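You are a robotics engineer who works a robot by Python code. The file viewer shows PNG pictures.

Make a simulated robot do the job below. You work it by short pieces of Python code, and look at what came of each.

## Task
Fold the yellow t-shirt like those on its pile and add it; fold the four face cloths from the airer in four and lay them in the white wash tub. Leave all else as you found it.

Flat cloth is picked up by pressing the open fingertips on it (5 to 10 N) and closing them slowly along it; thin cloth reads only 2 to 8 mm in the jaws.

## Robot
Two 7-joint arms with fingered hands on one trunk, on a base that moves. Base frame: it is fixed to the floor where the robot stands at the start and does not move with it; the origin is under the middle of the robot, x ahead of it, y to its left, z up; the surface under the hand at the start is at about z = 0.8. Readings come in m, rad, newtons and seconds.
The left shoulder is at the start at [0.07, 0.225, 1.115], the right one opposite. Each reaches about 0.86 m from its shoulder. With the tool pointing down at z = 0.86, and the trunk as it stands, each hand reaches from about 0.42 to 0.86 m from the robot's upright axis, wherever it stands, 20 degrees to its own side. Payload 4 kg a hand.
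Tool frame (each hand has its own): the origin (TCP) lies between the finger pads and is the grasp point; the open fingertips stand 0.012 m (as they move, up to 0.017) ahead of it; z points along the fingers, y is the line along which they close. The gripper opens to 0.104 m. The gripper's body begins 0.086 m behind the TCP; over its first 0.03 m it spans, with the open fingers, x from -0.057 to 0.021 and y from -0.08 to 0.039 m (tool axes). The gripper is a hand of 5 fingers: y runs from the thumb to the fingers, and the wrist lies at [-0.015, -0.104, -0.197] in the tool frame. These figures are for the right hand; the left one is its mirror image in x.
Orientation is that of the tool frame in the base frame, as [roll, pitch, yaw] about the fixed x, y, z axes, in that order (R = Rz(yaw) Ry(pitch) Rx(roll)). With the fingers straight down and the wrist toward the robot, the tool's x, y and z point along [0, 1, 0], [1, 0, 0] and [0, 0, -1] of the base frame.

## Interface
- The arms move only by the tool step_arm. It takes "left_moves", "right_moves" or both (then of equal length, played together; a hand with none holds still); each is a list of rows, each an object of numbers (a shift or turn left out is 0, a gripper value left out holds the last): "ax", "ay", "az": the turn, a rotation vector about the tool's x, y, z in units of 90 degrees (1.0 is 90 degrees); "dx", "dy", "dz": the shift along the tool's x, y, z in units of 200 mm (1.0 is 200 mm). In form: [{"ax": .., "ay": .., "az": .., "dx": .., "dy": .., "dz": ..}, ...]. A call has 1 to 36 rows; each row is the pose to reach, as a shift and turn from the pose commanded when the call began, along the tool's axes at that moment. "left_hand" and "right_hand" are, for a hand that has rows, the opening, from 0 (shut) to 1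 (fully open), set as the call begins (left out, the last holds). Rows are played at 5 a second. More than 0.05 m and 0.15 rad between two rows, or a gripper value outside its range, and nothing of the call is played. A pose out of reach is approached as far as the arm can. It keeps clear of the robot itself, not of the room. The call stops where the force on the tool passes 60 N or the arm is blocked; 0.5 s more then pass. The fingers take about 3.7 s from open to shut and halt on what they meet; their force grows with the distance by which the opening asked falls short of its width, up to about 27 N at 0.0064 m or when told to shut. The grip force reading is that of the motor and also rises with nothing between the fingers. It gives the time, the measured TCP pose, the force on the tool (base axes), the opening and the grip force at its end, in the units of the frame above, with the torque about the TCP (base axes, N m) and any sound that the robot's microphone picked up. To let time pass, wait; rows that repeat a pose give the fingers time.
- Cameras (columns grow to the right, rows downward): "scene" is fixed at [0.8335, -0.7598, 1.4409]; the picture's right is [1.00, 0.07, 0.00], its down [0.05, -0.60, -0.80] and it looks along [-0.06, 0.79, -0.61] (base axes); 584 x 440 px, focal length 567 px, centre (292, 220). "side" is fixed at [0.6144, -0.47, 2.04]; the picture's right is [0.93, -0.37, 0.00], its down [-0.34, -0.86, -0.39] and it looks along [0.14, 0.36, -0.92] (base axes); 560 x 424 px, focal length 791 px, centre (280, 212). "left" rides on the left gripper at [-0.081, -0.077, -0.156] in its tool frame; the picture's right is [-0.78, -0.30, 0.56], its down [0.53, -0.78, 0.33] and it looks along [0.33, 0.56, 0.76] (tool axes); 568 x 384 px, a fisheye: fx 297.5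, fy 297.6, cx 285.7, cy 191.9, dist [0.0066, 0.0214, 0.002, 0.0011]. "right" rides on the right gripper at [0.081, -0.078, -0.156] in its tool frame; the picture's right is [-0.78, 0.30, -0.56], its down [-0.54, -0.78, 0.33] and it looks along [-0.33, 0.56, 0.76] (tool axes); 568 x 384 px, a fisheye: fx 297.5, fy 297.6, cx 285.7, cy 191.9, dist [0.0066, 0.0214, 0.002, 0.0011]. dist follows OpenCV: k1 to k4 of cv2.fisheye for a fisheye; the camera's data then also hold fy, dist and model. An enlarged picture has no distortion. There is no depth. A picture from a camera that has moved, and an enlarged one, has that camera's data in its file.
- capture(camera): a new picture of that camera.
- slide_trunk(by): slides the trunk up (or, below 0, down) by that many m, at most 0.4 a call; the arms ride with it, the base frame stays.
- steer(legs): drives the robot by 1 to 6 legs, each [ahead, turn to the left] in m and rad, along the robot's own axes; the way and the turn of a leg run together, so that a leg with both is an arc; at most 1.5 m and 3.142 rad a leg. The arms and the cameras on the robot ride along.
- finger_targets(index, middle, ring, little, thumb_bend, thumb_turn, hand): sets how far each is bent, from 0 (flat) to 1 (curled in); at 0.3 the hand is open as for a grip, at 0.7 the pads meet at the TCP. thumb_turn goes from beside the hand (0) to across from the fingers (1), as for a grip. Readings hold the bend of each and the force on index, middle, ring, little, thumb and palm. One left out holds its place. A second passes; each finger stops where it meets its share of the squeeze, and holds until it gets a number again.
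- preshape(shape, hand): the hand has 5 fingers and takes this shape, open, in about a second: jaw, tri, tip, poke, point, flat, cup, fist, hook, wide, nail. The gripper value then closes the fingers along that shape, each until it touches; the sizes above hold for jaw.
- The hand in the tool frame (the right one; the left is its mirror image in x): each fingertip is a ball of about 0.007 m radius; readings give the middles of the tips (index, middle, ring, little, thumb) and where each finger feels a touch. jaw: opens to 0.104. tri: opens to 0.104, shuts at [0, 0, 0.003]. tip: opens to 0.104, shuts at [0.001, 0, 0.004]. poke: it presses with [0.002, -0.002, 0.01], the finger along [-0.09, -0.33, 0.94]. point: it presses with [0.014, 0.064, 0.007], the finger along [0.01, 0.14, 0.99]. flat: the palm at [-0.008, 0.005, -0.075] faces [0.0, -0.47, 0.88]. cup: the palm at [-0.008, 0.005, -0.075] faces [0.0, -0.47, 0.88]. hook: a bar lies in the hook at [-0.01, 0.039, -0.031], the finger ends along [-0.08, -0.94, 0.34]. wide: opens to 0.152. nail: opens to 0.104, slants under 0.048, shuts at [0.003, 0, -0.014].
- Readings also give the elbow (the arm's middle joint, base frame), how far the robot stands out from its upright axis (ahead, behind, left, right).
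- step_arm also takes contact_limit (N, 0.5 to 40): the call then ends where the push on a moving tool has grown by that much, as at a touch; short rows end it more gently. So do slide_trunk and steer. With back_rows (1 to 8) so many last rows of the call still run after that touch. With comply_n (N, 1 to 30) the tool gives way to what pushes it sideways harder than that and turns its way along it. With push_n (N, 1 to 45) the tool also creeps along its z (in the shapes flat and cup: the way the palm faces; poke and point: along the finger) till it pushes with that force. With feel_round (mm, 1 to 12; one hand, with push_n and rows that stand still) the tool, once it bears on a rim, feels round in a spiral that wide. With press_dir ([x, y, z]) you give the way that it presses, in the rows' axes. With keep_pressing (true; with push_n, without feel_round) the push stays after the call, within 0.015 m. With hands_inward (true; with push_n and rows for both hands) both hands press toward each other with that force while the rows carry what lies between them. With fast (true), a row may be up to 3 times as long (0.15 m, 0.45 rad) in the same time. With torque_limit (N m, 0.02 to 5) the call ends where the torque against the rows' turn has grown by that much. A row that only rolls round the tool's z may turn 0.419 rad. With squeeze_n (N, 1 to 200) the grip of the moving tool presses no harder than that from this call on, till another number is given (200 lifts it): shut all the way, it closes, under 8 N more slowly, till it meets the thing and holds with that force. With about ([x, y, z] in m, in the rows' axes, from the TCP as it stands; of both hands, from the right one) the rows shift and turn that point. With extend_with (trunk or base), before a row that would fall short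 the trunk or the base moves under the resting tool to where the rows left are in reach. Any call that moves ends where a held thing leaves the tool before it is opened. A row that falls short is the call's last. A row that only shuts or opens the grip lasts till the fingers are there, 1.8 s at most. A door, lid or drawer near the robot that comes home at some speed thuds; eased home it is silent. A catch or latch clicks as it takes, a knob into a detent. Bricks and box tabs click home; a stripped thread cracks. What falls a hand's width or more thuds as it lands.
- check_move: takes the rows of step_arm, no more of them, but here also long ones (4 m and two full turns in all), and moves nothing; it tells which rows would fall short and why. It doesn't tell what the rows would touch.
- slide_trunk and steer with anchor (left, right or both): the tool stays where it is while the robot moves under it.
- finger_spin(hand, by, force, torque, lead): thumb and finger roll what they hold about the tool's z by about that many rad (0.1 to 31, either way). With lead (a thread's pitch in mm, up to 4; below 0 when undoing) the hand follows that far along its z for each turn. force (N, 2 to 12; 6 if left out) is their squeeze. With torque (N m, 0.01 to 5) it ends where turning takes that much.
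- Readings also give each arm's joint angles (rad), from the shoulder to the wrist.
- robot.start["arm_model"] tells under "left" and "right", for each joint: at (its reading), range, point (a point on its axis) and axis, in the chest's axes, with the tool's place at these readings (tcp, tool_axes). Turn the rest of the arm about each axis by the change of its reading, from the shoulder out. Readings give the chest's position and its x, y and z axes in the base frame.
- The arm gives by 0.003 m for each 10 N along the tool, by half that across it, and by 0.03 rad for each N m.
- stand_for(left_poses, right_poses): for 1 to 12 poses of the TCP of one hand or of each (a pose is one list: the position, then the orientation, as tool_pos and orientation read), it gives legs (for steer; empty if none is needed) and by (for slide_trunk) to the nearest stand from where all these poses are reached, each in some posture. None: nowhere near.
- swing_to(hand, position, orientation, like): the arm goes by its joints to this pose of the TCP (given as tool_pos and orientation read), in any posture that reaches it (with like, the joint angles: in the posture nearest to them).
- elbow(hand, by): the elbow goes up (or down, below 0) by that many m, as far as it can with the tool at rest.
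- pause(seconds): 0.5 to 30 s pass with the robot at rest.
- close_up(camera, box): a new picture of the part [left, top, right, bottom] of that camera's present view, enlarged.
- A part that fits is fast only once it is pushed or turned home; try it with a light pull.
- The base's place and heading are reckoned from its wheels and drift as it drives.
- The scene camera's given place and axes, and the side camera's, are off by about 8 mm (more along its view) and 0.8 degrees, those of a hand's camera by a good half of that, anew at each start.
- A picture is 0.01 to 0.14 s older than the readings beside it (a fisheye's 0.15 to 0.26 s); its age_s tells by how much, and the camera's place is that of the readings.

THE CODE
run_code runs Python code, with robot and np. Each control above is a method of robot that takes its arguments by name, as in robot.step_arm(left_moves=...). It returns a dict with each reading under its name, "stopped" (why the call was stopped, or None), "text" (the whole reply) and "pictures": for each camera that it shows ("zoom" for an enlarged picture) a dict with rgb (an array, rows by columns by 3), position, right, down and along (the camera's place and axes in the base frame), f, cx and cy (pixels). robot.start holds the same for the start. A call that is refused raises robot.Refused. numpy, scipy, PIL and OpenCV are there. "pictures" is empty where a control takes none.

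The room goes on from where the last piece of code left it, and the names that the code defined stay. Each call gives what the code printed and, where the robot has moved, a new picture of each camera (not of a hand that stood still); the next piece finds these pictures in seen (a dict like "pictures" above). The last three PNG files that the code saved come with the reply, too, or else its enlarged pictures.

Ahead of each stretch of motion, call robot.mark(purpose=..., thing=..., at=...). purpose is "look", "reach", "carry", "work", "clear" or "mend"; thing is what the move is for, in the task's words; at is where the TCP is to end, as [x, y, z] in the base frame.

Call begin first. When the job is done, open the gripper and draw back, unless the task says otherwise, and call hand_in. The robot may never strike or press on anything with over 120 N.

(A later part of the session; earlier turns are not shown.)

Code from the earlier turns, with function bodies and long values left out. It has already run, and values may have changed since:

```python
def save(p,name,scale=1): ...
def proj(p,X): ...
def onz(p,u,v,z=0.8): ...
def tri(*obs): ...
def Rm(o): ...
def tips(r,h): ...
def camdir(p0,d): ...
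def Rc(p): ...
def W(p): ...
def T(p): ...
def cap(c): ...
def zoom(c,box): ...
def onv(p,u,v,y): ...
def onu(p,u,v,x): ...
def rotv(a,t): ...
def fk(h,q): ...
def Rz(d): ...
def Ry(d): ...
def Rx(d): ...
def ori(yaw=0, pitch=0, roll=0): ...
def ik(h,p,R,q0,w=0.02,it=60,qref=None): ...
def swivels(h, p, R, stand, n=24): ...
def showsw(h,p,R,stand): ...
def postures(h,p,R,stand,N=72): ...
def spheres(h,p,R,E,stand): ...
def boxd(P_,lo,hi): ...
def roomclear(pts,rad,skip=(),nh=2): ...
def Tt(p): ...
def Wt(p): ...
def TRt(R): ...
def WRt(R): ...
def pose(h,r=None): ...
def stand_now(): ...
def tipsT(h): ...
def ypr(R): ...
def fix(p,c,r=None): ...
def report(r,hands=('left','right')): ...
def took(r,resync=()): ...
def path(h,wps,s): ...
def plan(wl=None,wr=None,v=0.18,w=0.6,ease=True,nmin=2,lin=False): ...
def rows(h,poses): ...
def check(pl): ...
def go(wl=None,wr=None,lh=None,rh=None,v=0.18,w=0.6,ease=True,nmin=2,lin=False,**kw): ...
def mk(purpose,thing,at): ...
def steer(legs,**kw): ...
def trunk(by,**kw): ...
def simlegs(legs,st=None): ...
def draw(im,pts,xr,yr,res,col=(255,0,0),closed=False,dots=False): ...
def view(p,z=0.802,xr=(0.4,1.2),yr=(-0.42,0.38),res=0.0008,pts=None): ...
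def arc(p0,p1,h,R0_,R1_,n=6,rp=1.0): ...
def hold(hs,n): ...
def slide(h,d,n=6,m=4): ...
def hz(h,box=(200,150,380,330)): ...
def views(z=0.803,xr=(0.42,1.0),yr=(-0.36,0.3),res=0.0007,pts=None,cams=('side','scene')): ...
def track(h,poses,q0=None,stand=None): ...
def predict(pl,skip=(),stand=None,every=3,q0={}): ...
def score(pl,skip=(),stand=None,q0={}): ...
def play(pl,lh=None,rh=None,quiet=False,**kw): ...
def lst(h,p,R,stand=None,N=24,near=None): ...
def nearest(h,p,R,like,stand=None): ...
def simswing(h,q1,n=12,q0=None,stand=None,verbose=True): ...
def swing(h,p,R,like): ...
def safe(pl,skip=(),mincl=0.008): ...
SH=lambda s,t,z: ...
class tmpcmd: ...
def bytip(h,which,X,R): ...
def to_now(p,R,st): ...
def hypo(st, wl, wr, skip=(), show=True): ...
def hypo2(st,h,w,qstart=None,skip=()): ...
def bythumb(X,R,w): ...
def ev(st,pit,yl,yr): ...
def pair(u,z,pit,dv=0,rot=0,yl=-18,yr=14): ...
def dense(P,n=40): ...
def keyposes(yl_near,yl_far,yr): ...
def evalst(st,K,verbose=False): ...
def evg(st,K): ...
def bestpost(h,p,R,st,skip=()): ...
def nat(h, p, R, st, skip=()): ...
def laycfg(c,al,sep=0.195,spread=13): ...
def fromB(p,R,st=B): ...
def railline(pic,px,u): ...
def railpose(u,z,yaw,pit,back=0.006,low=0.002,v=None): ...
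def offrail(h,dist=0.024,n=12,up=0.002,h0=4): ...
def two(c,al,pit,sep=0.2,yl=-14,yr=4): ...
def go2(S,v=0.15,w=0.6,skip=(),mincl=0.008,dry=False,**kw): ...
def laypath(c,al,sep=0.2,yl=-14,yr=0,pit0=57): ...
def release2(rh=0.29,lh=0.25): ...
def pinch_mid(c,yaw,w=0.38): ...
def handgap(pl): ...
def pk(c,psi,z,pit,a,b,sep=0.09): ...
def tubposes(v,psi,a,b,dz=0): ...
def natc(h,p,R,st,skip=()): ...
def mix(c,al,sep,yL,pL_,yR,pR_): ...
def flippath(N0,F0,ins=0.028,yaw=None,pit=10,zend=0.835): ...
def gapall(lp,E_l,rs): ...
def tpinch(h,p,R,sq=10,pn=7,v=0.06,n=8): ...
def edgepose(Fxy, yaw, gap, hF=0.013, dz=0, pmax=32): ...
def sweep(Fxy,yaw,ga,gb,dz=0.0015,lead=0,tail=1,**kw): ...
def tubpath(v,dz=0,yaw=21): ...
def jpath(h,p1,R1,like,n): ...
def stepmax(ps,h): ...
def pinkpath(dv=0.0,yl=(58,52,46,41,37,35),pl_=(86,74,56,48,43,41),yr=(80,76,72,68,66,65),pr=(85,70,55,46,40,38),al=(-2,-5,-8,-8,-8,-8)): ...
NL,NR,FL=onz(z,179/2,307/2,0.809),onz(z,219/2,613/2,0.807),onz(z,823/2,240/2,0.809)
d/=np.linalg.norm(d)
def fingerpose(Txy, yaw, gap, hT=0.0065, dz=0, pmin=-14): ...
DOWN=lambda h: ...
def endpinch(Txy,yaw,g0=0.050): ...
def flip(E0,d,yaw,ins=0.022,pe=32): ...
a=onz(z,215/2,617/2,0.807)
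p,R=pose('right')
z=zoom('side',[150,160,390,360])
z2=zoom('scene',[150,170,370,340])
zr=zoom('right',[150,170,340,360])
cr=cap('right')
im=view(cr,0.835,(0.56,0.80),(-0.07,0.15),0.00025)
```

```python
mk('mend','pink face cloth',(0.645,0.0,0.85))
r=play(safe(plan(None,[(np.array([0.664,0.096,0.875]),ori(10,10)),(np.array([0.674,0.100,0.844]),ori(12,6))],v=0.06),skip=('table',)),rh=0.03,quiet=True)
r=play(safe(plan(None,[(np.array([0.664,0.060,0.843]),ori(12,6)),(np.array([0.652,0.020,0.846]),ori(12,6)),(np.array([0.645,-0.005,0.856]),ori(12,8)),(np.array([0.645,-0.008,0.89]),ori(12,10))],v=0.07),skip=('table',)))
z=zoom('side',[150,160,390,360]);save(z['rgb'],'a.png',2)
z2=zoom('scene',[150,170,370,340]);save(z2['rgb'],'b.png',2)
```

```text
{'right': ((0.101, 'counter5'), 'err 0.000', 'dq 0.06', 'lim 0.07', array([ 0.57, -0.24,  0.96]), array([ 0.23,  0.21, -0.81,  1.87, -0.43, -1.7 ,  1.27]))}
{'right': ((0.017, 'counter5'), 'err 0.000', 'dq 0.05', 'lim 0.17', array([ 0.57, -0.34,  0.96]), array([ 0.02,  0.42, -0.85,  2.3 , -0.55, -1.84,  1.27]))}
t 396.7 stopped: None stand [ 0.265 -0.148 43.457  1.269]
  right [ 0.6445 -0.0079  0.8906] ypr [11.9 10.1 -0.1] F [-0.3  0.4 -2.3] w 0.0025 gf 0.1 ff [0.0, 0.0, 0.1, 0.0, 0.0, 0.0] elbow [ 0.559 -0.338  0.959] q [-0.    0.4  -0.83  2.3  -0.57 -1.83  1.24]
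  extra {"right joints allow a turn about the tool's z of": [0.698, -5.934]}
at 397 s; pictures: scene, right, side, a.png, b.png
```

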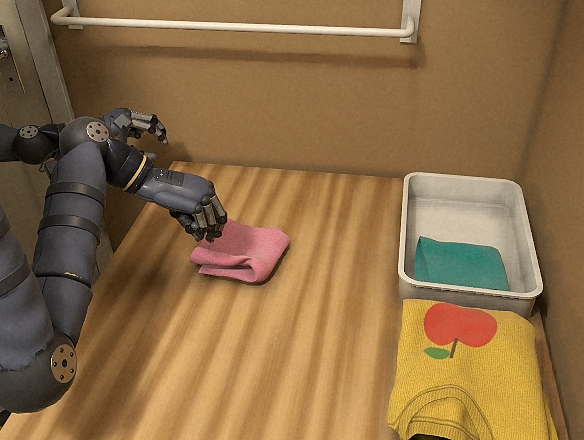

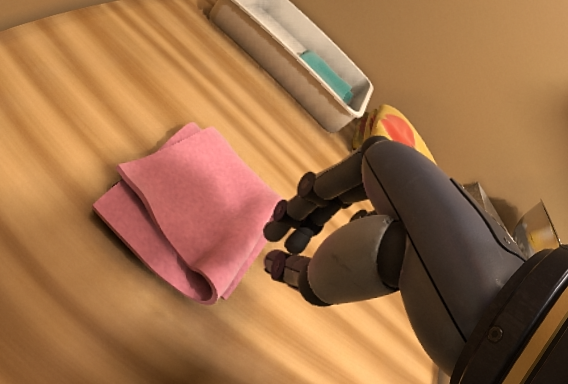

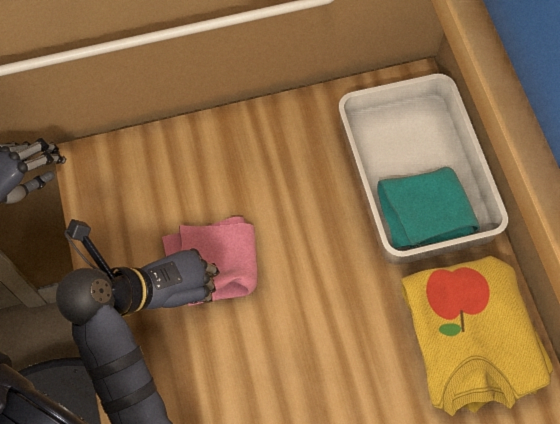

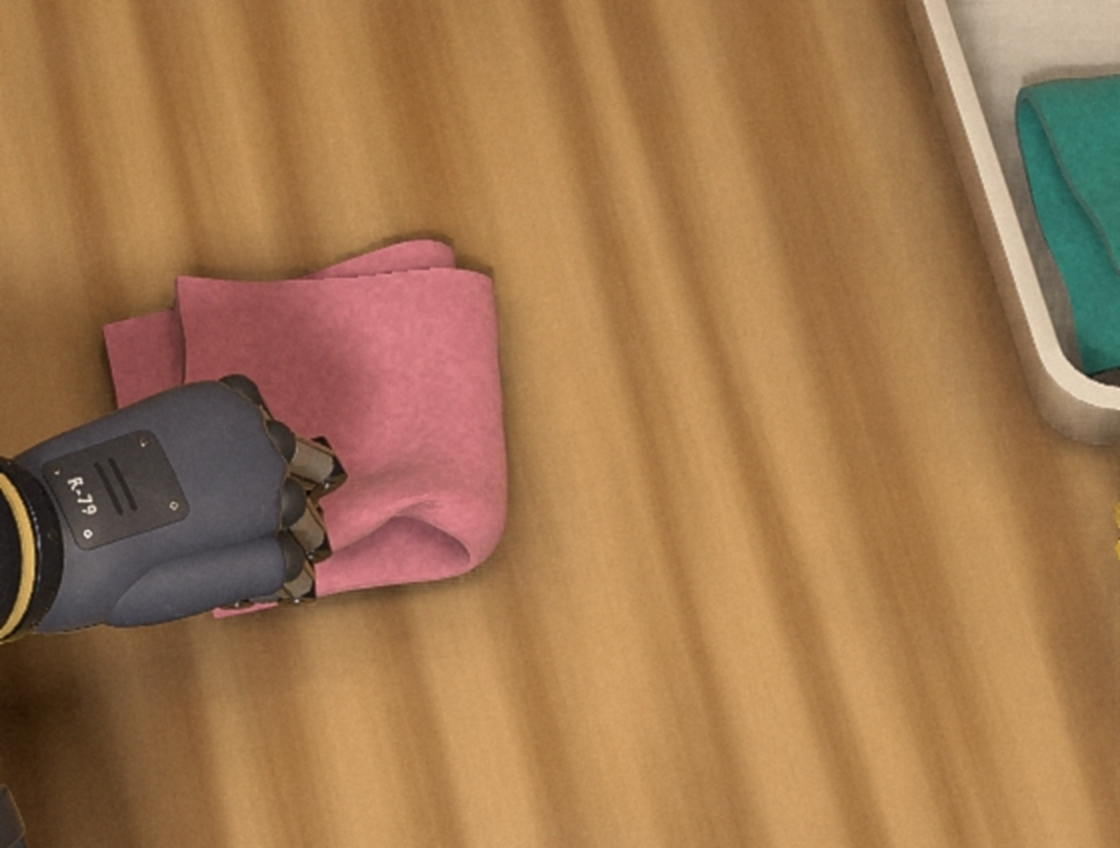

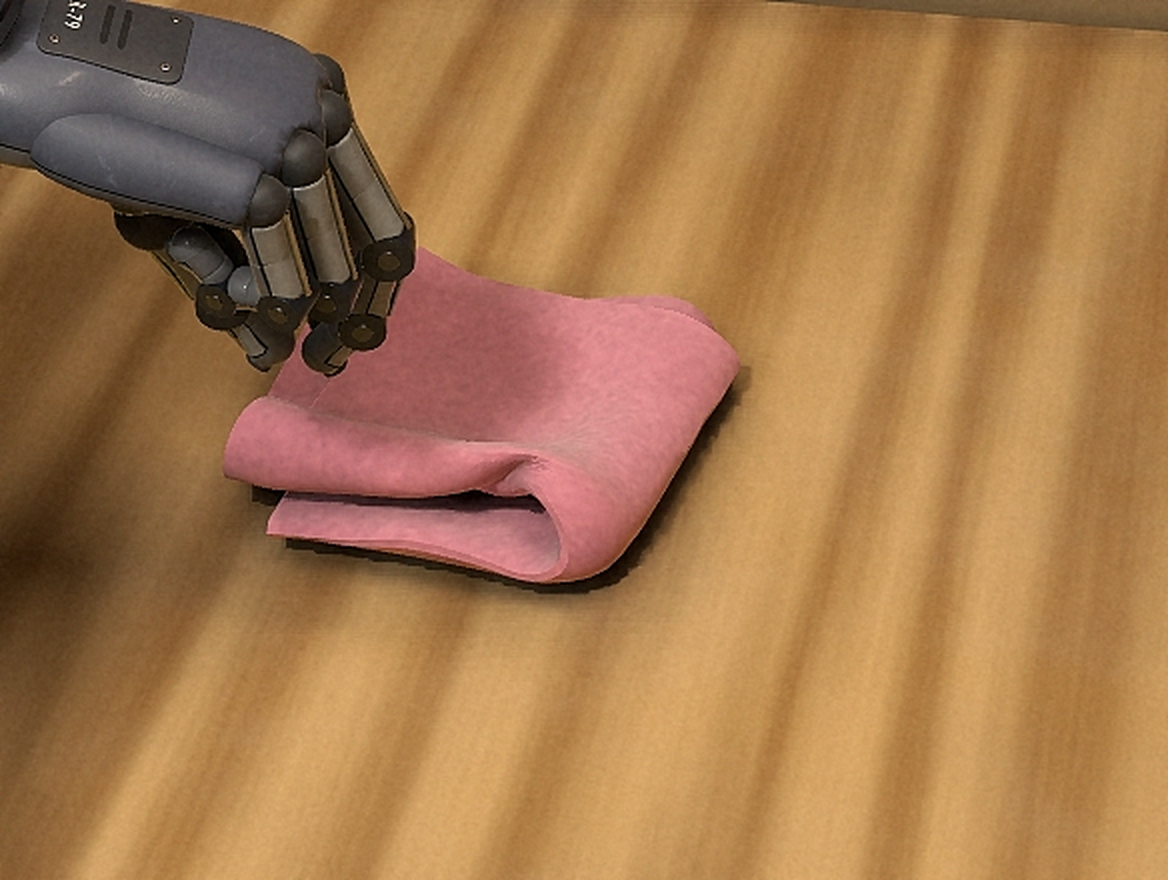

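```python
cr=cap('right');zr=zoom('right',[80,110,290,320])
print('L2c',onz(zr,(93-80)*568/210,(205-110)*568/210,0.817),'L1c',onz(z,178/2,277/2,0.835),onz(z,104/2,326/2,0.817))
Fxy=(0.674,0.072);yw=11;g0=0.082
mk('reach','pink face cloth',edgepose(Fxy,yw,g0)[0])
pl=plan(None,[edgepose((0.674,0.055),yw,g0,dz=0.052),edgepose(Fxy,yw,g0,dz=0.028),edgepose(Fxy,yw,g0,dz=0.008)],v=0.07)
print(handgap({'right':pl['right']+[edgepose(Fxy,yw,0.02)],'left':[pose('left')]*(1+len(pl['right']))}))
r=play(safe(pl,skip=('table',)),rh=(g0-0.0155)/0.104,quiet=True)
r=play(hold(['right'],5),push_n=6)
print(tipsT('right').round(4))
z2=zoom('scene',[150,190,330,320]);save(z2['rgb'],'b.png',2)
zr=zoom('right',[170,150,380,360]);save(zr['rgb'],'a.png',2)
```

```text
L2c [0.60252475 0.11518064 0.817     ] L1c [0.6400999  0.11572868 0.835     ] [0.60756987 0.11080596 0.817     ]
0.064
{'right': ((0.021, 'counter5'), 'err 0.000', 'dq 0.06', 'lim 0.17', array([ 0.54, -0.28,  0.95]), array([ 0.08,  0.23, -0.9 ,  1.94, -0.62, -1.69,  1.36]))}
t 400.6 stopped: None stand [ 0.264 -0.149 43.457  1.27 ]
  right [0.6341 0.0649 0.819 ] ypr [10.7  9.9 -0.1] F [-1.1 -1.5  6.9] w 0.0667 gf 0.1 ff [0.0, 0.0, 0.0, 0.0, 5.1, 0.0] elbow [ 0.53  -0.28   0.945] q [ 0.06  0.21 -0.87  1.92 -0.64 -1.66  1.35]
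  extra {'left_mean force': [-0.2, 2.33, 1.43], 'right_mean force': [-1.13, -0.54, 3.88], 'right_touch': [None, None, None, None, [0.0023, -0.0463, 0.0107]], "right joints allow a turn about the tool's z of": [0.698, -5.585]}
[[0.672  0.0819 0.8227]
 [0.675  0.0629 0.8219]
 [0.6236 0.0368 0.8734]
 [0.622  0.0262 0.8792]
 [0.5951 0.0574 0.8093]]
at 401 s; pictures: scene, right, side, b.png, a.png
```

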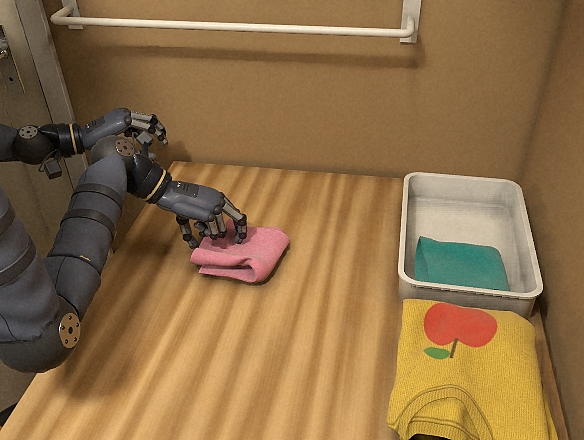

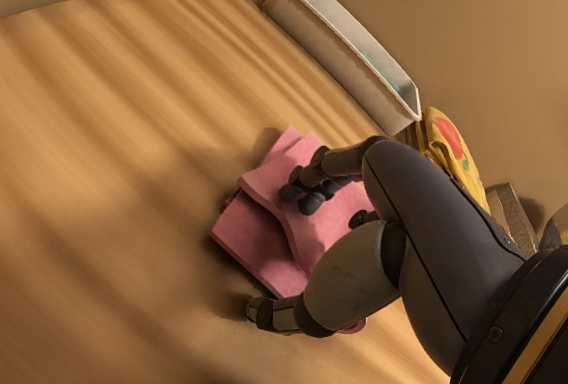

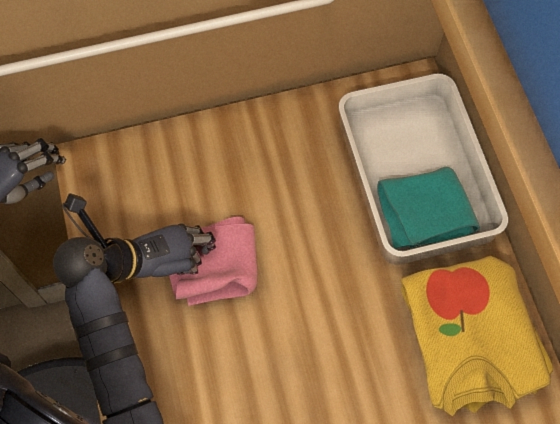

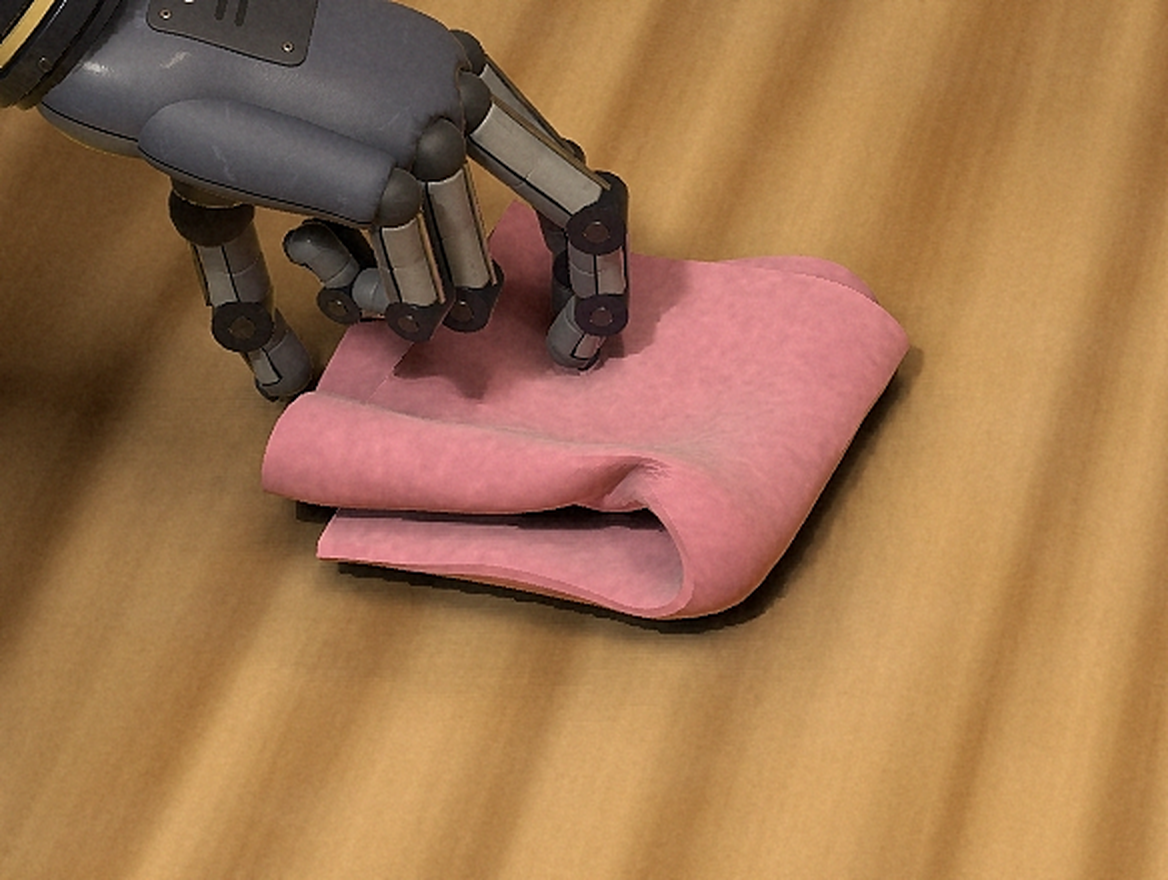

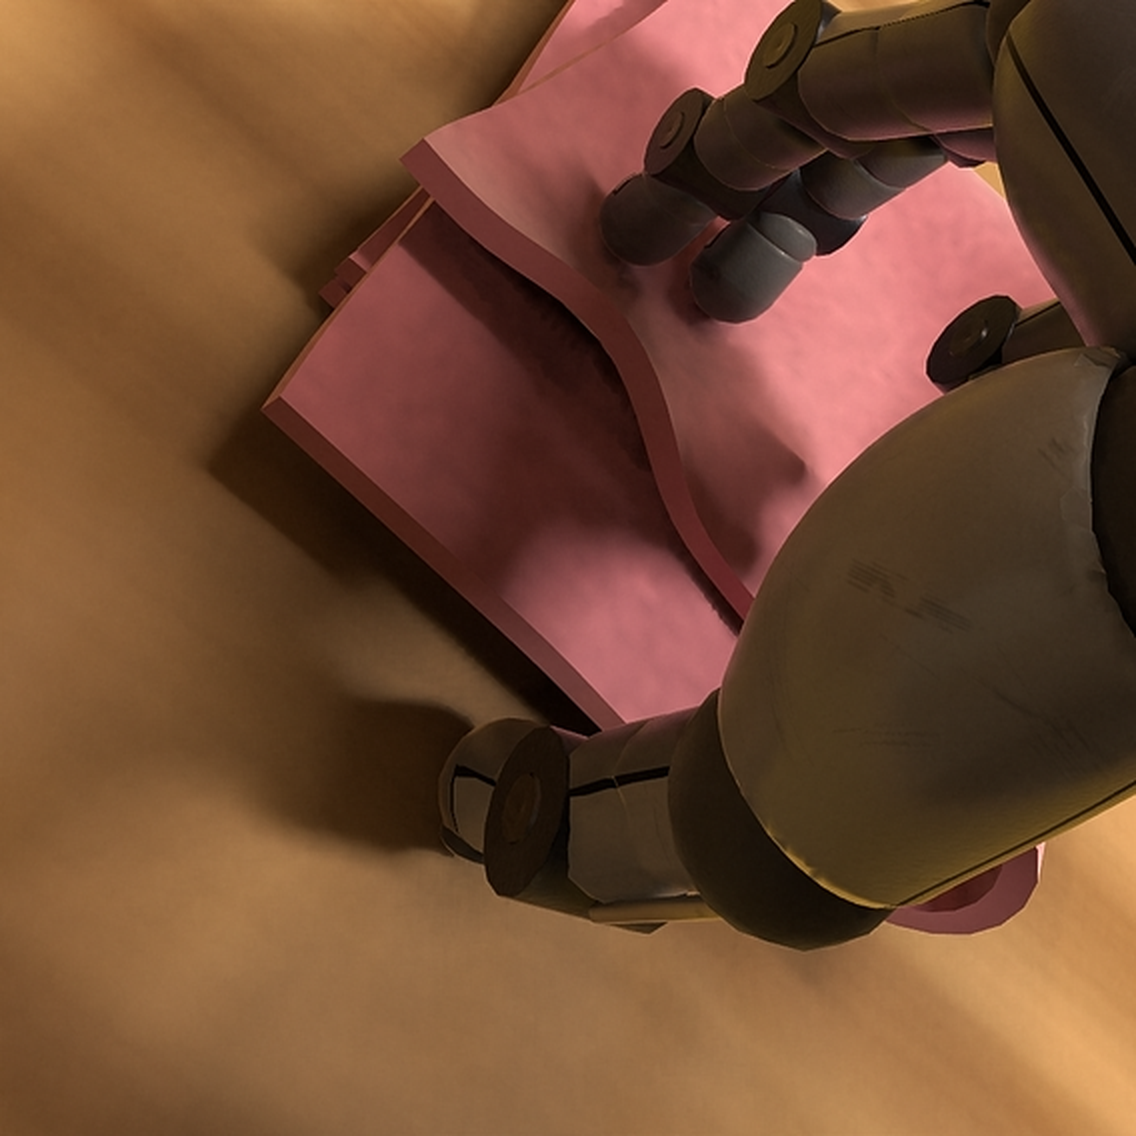

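```python
def pouch(Fxy,yw,g0):
    n=int(np.ceil((g0-0.020)/0.0056));gs=list(np.linspace(g0,0.020,n+1)[1:])+[0.020]*3
    ax=Rz(yw)[:2,0]
    ps=[edgepose(np.array(Fxy)-ax*0.003*(g0-g)/(g0-0.02),yw,g,dz=0.0015*(g-0.02)/(g0-0.02)) for g in gs]
    return play({'right':ps},rh=0,push_n=5,squeeze_n=10,press_dir=DOWN('right'))
r=pouch(Fxy,yw,g0);print(tipsT('right').round(4))
mk('carry','pink face cloth',(1.022,0.075,0.86))
p=pose('right')[0]
r=go(None,[(p+[0.014,0.002,0.05],ori(yw+1,26))],v=0.08)
z2=zoom('scene',[150,170,350,320]);save(z2['rgb'],'b.png',2)
zr=zoom('right',[130,130,384,384]);save(zr['rgb'],'a.png',2)
```

```text
t 404.1 stopped: None stand [ 0.264 -0.149 43.457  1.27 ]
  right [0.6587 0.0691 0.8231] ypr [10.7 32.  -0.1] F [-1.3 -1.7  3.7] w 0.0 gf 10.2 ff [0.0, 0.1, 0.1, 0.0, 0.2, 0.0] elbow [ 0.534 -0.286  0.946] q [ 0.06  0.23 -1.01  1.76 -1.03 -1.6   1.55]
  extra {'left_mean force': [-0.16, 2.02, 1.77], 'right_mean force': [-1.59, -0.95, 4.25], "right joints allow a turn about the tool's z of": [0.873, -5.76]}
[[0.6608 0.0791 0.8204]
 [0.6665 0.0621 0.8208]
 [0.626  0.0385 0.8718]
 [0.6249 0.0267 0.8763]
 [0.645  0.0659 0.8094]]
t 405.4 stopped: None stand [ 0.265 -0.148 43.457  1.27 ]
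  right [0.6738 0.071  0.8732] ypr [12.1 26.1  0. ] F [-1.7  0.  -2.4] w 0.0 gf 9.8 ff [0.1, 0.1, 0.0, 0.0, 0.0, 0.0] elbow [ 0.547 -0.283  0.949] q [ 0.09  0.25 -0.92  1.97 -0.87 -1.64  1.33]
  extra {"right joints allow a turn about the tool's z of": [0.873, -5.76]}
at 406 s; pictures: scene, right, side, b.png, a.png
```

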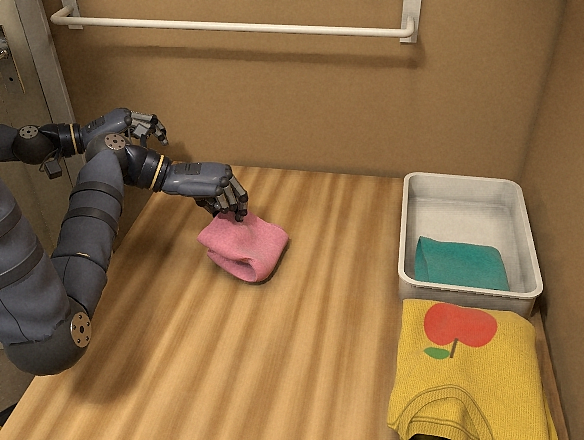

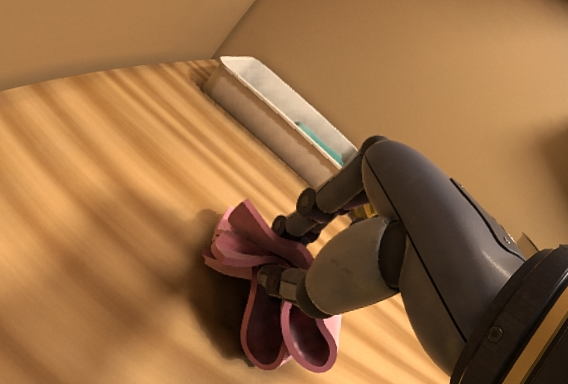

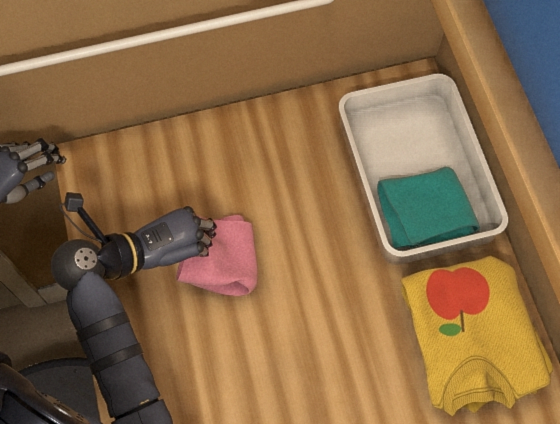

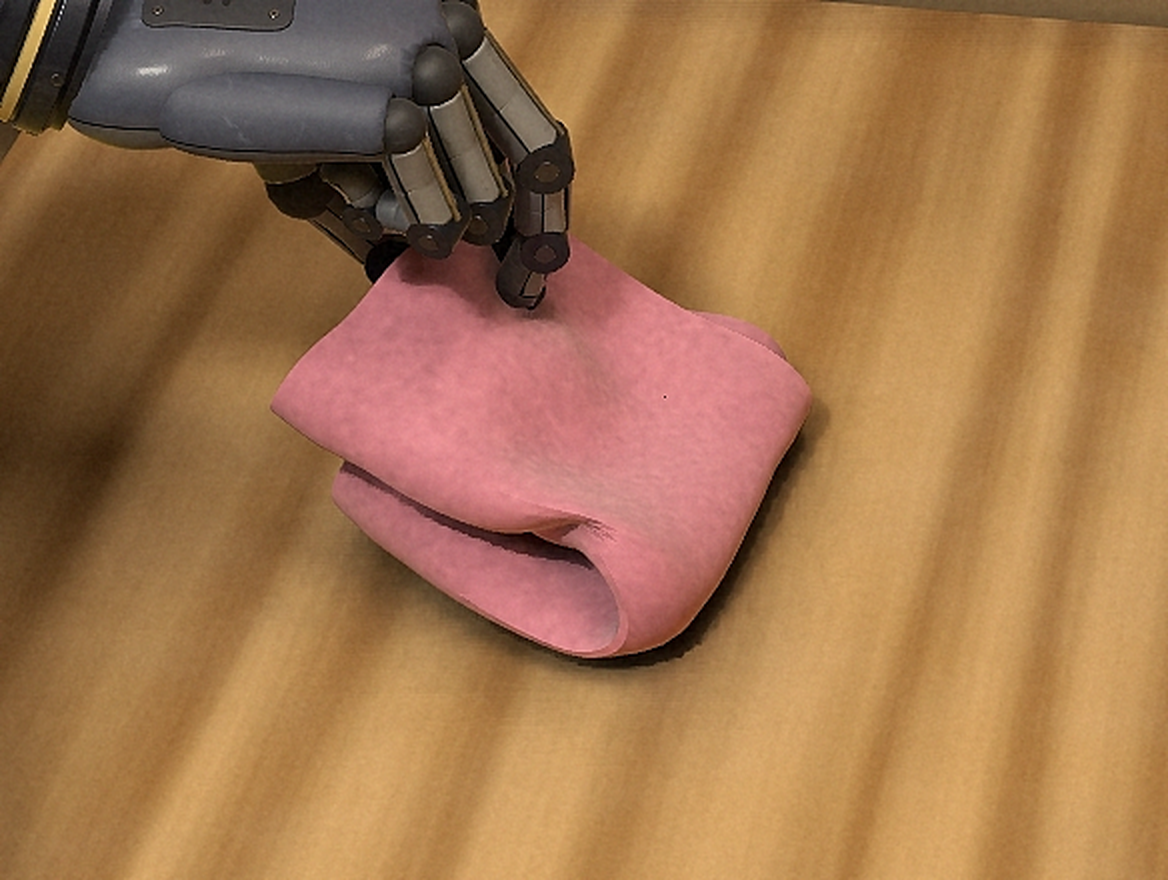

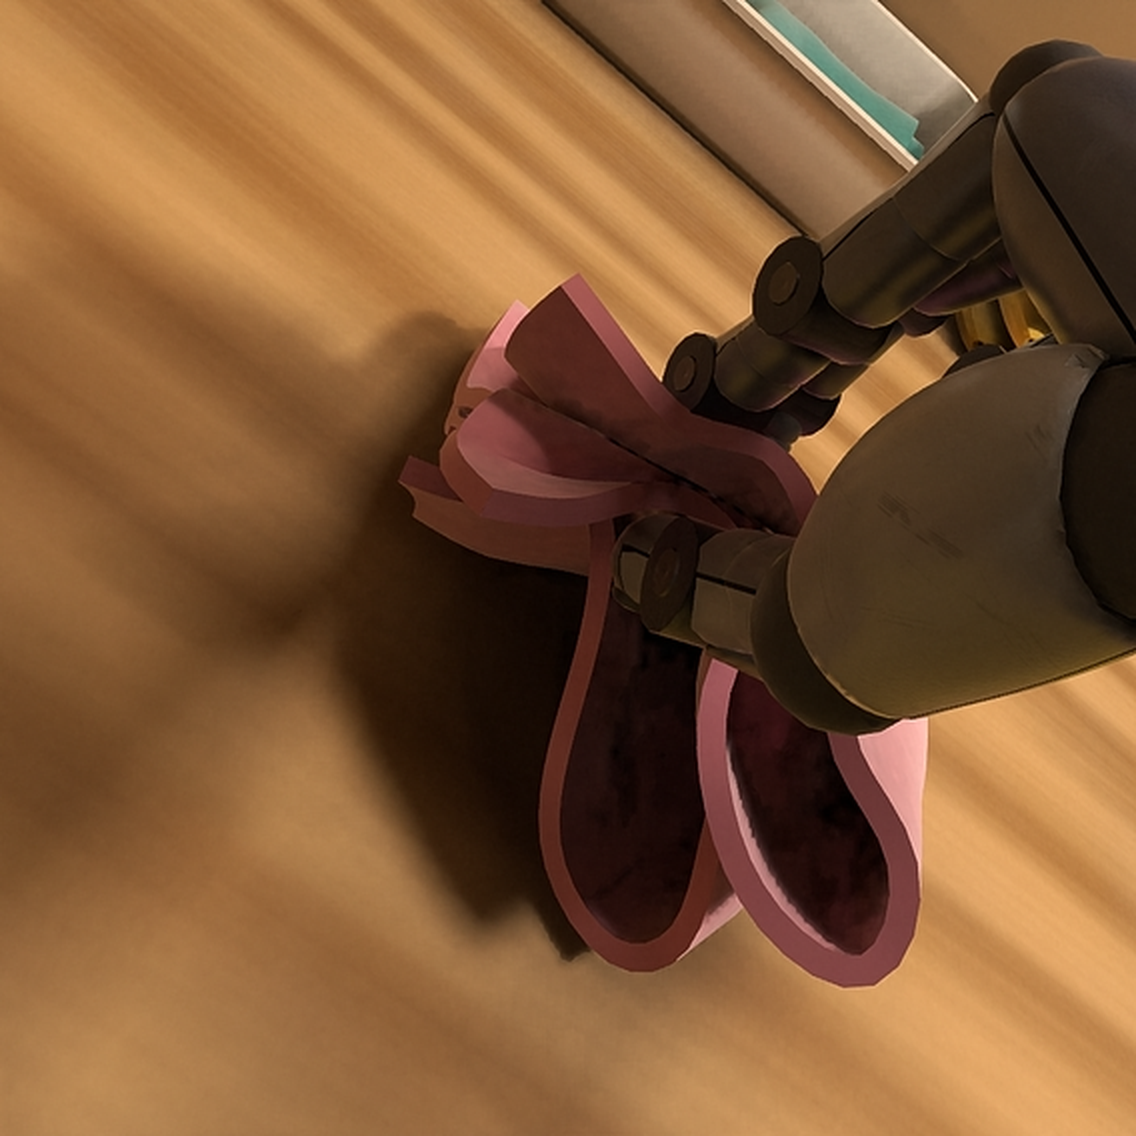

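```python
pl=plan(None,[(np.array([0.72,0.073,0.945]),ori(13,24)),(np.array([0.80,0.075,0.998]),ori(15,24)),(np.array([0.89,0.076,1.018]),ori(16,25))],v=0.13)
r=play(safe(pl))
z=zoom('side',[270,100,510,300]);save(z['rgb'],'a.png',2)
z2=zoom('scene',[290,90,550,310]);save(z2['rgb'],'b.png',2)
```

```text
{'right': ((0.063, 'counter5'), 'err 0.000', 'dq 0.07', 'lim 0.29', array([ 0.67, -0.26,  1.01]), array([ 0.46,  0.44, -0.45,  1.95, -0.26, -1.5 ,  0.9 ]))}
t 408.7 stopped: None stand [ 0.265 -0.148 43.457  1.27 ]
  right [0.892  0.0758 1.0177] ypr [16.  25.1 -0.3] F [ 0.1 -0.2 -1.5] w 0.0 gf 9.7 ff [0.1, 0.0, 0.1, 0.1, 0.0, 0.0] elbow [ 0.671 -0.256  1.008] q [ 0.46  0.44 -0.46  1.95 -0.26 -1.5   0.9 ]
  extra {"right joints allow a turn about the tool's z of": [1.571, -4.363]}
at 409 s; pictures: scene, right, side, a.png, b.png
```

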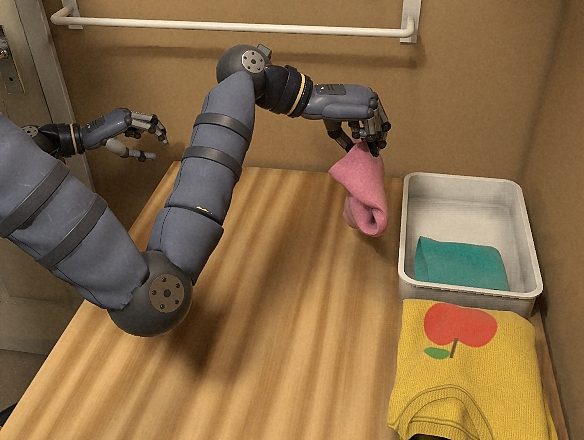

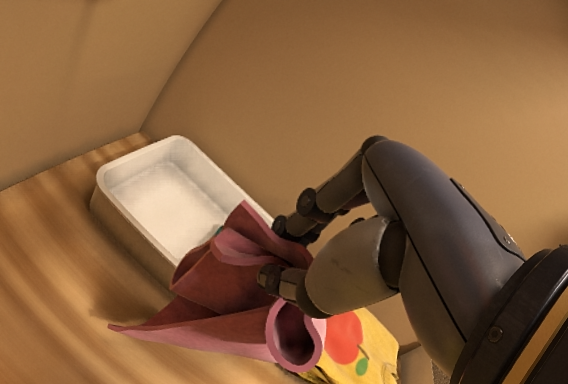

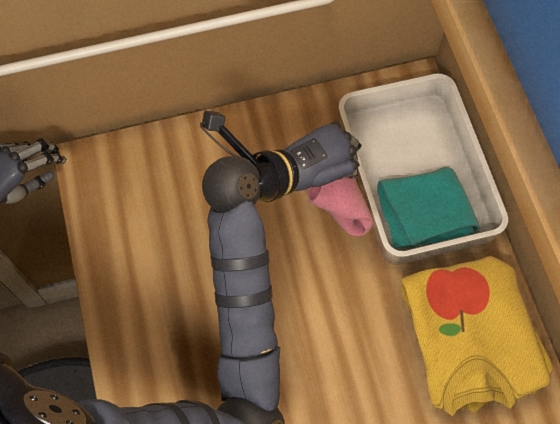

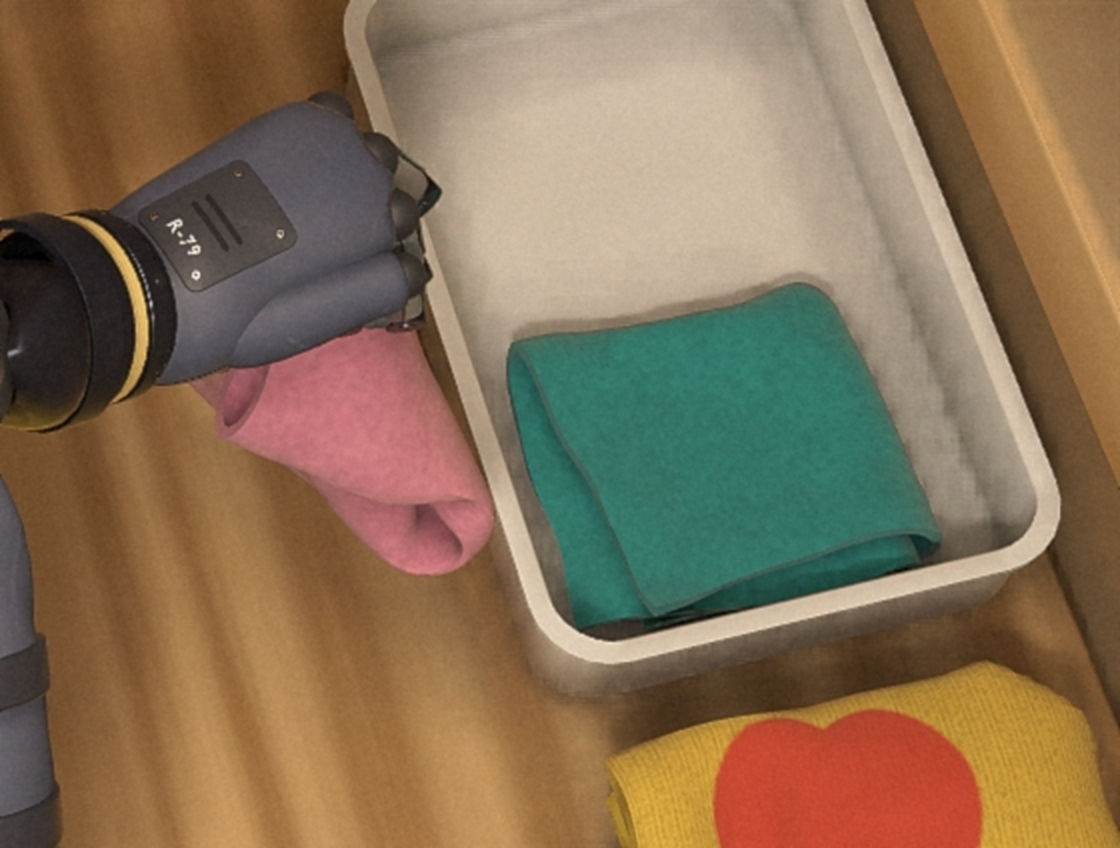

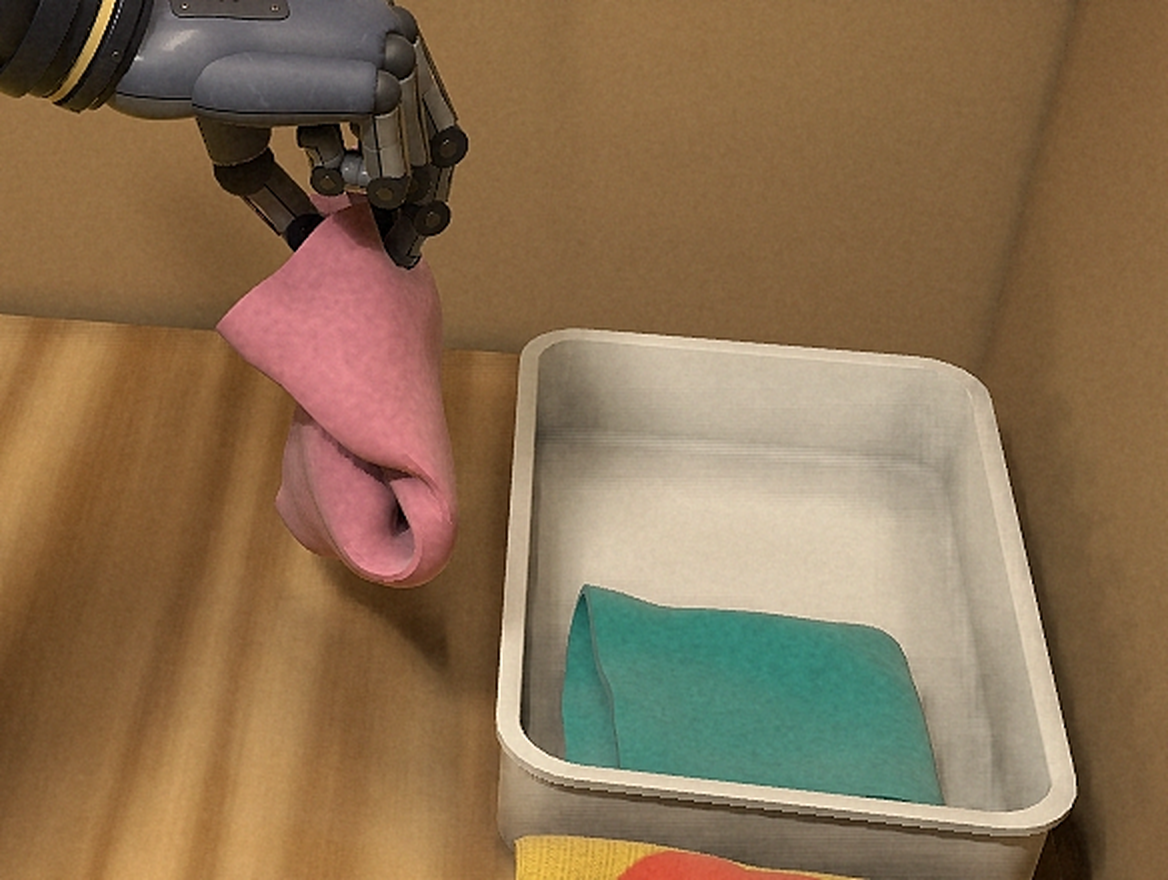

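```python
cr=cap('right');zr=zoom('right',[95,170,345,384]);save(zr['rgb'],'a.png',2)
print('L4c',tri((z2,277/2,497/2),(cr,108,327)))
print('AB',tri((z2,395/2,585/2),(z,430/2,573/2)))
print('top fold end',tri((z2,218/2,329/2),(z,217/2,432/2)))
cl=cap('left');print(proj(cl,np.array([0.87,0.09,0.93])))
zl=zoom('left',[380,0,568,150]);save(zl['rgb'],'b.png',2)
```

```text
L4c (array([0.84779649, 0.13159689, 0.84990751]), [0.0004, 0.0004])
AB (array([ 0.90173729, -0.00542885,  0.9161769 ]), [0.0007, 0.0007])
top fold end (array([0.82992852, 0.03348817, 0.99706511]), [0.0002, 0.0002])
[488.13655686  28.20553903]
at 410 s; pictures: a.png, b.png
```

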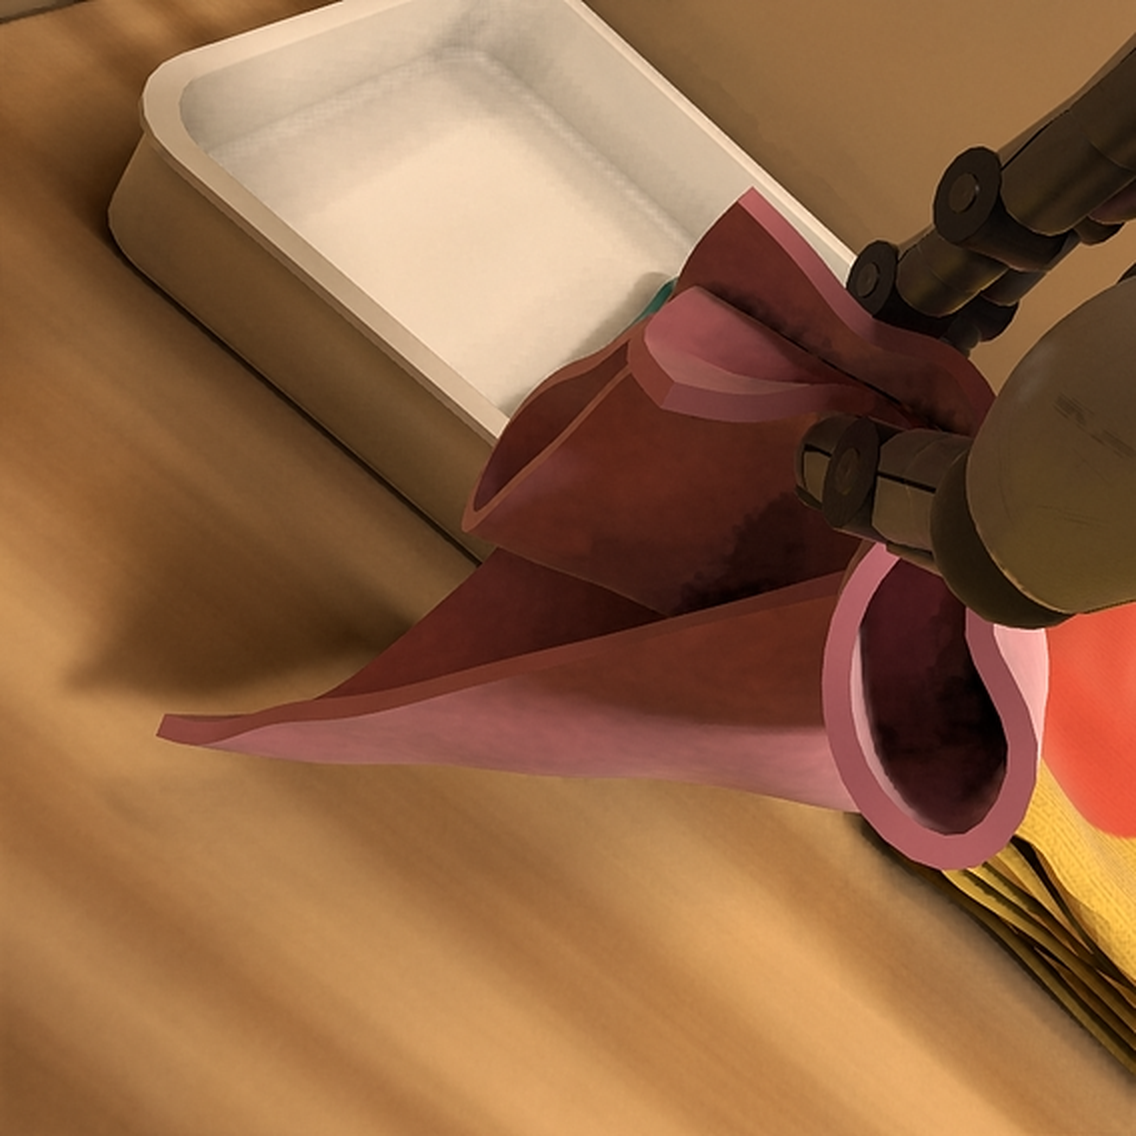

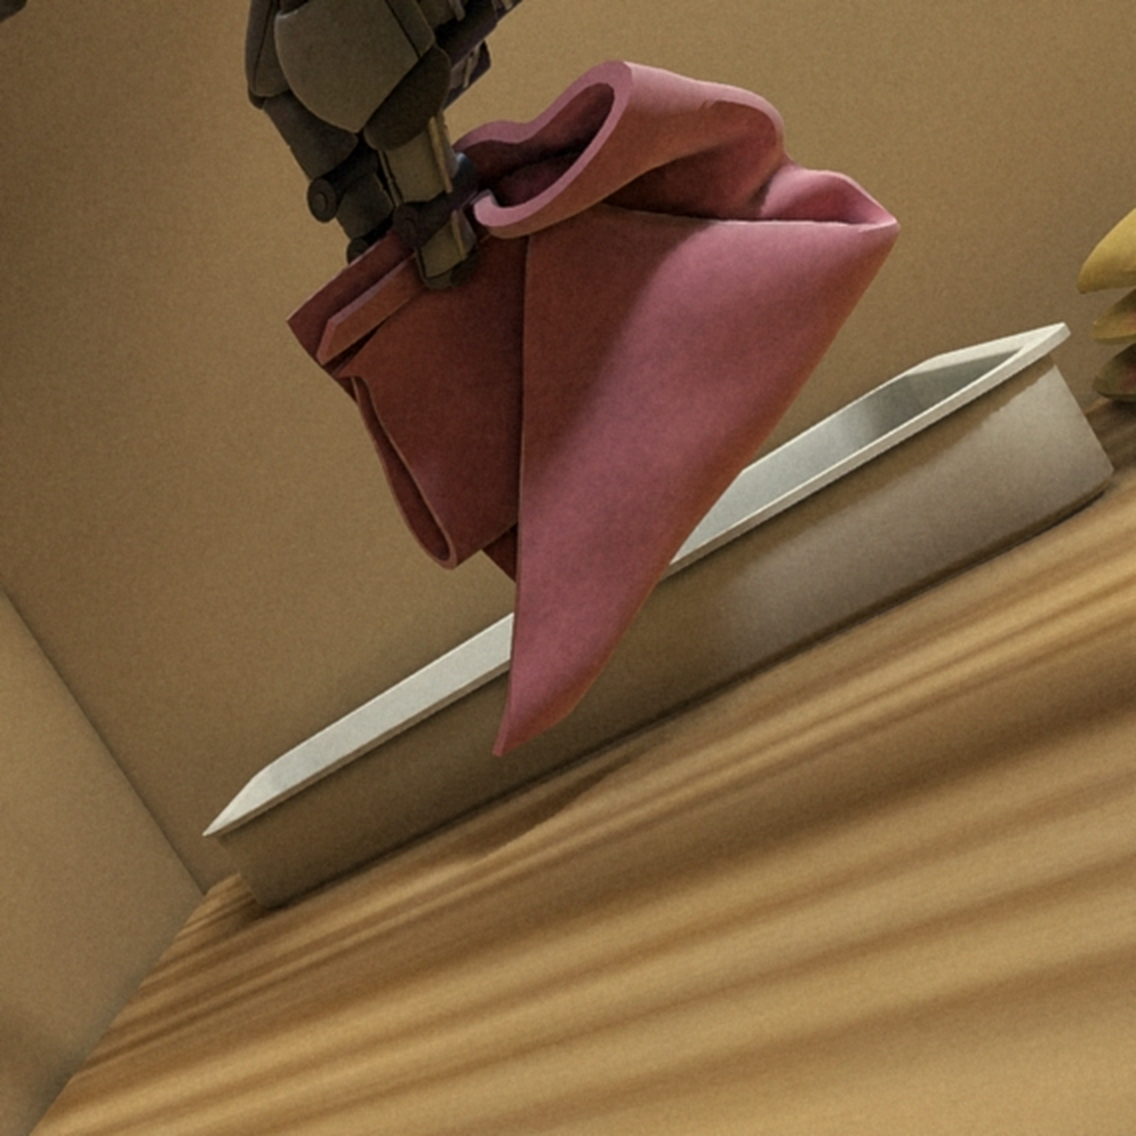

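```python
pl=plan(None,[(np.array([0.98,0.070,1.012]),ori(16,27)),(np.array([1.052,0.066,0.988]),ori(16,30)),(np.array([1.094,0.066,0.945]),ori(16,31))],v=0.09)
r=play(safe(pl,skip=('tub',)))
z=zoom('side',[320,100,520,280]);save(z['rgb'],'a.png',2)
z2=zoom('scene',[370,130,570,320]);save(z2['rgb'],'b.png',2)
zr=zoom('right',[95,150,365,384]);save(zr['rgb'],'c.png',2)
```

```text
{'right': ((0.061, 'back15'), 'err 0.000', 'dq 0.08', 'lim 0.52', array([ 0.71, -0.24,  1.04]), array([ 0.65,  0.48, -0.4 ,  1.16, -0.26, -0.77,  0.96]))}
t 413.1 stopped: None stand [ 0.265 -0.148 43.457  1.27 ]
  right [1.0931 0.0657 0.9455] ypr [16.  31.  -0.2] F [-0.6 -1.6 -2.2] w 0.0 gf 10.2 ff [0.0, 0.0, 0.0, 0.0, 0.0, 0.0] elbow [ 0.709 -0.235  1.043] q [ 0.65  0.47 -0.39  1.17 -0.26 -0.78  0.95]
  extra {"right joints allow a turn about the tool's z of": [1.396, -0.873]}
at 413 s; pictures: scene, right, side, a.png, b.png, c.png
```

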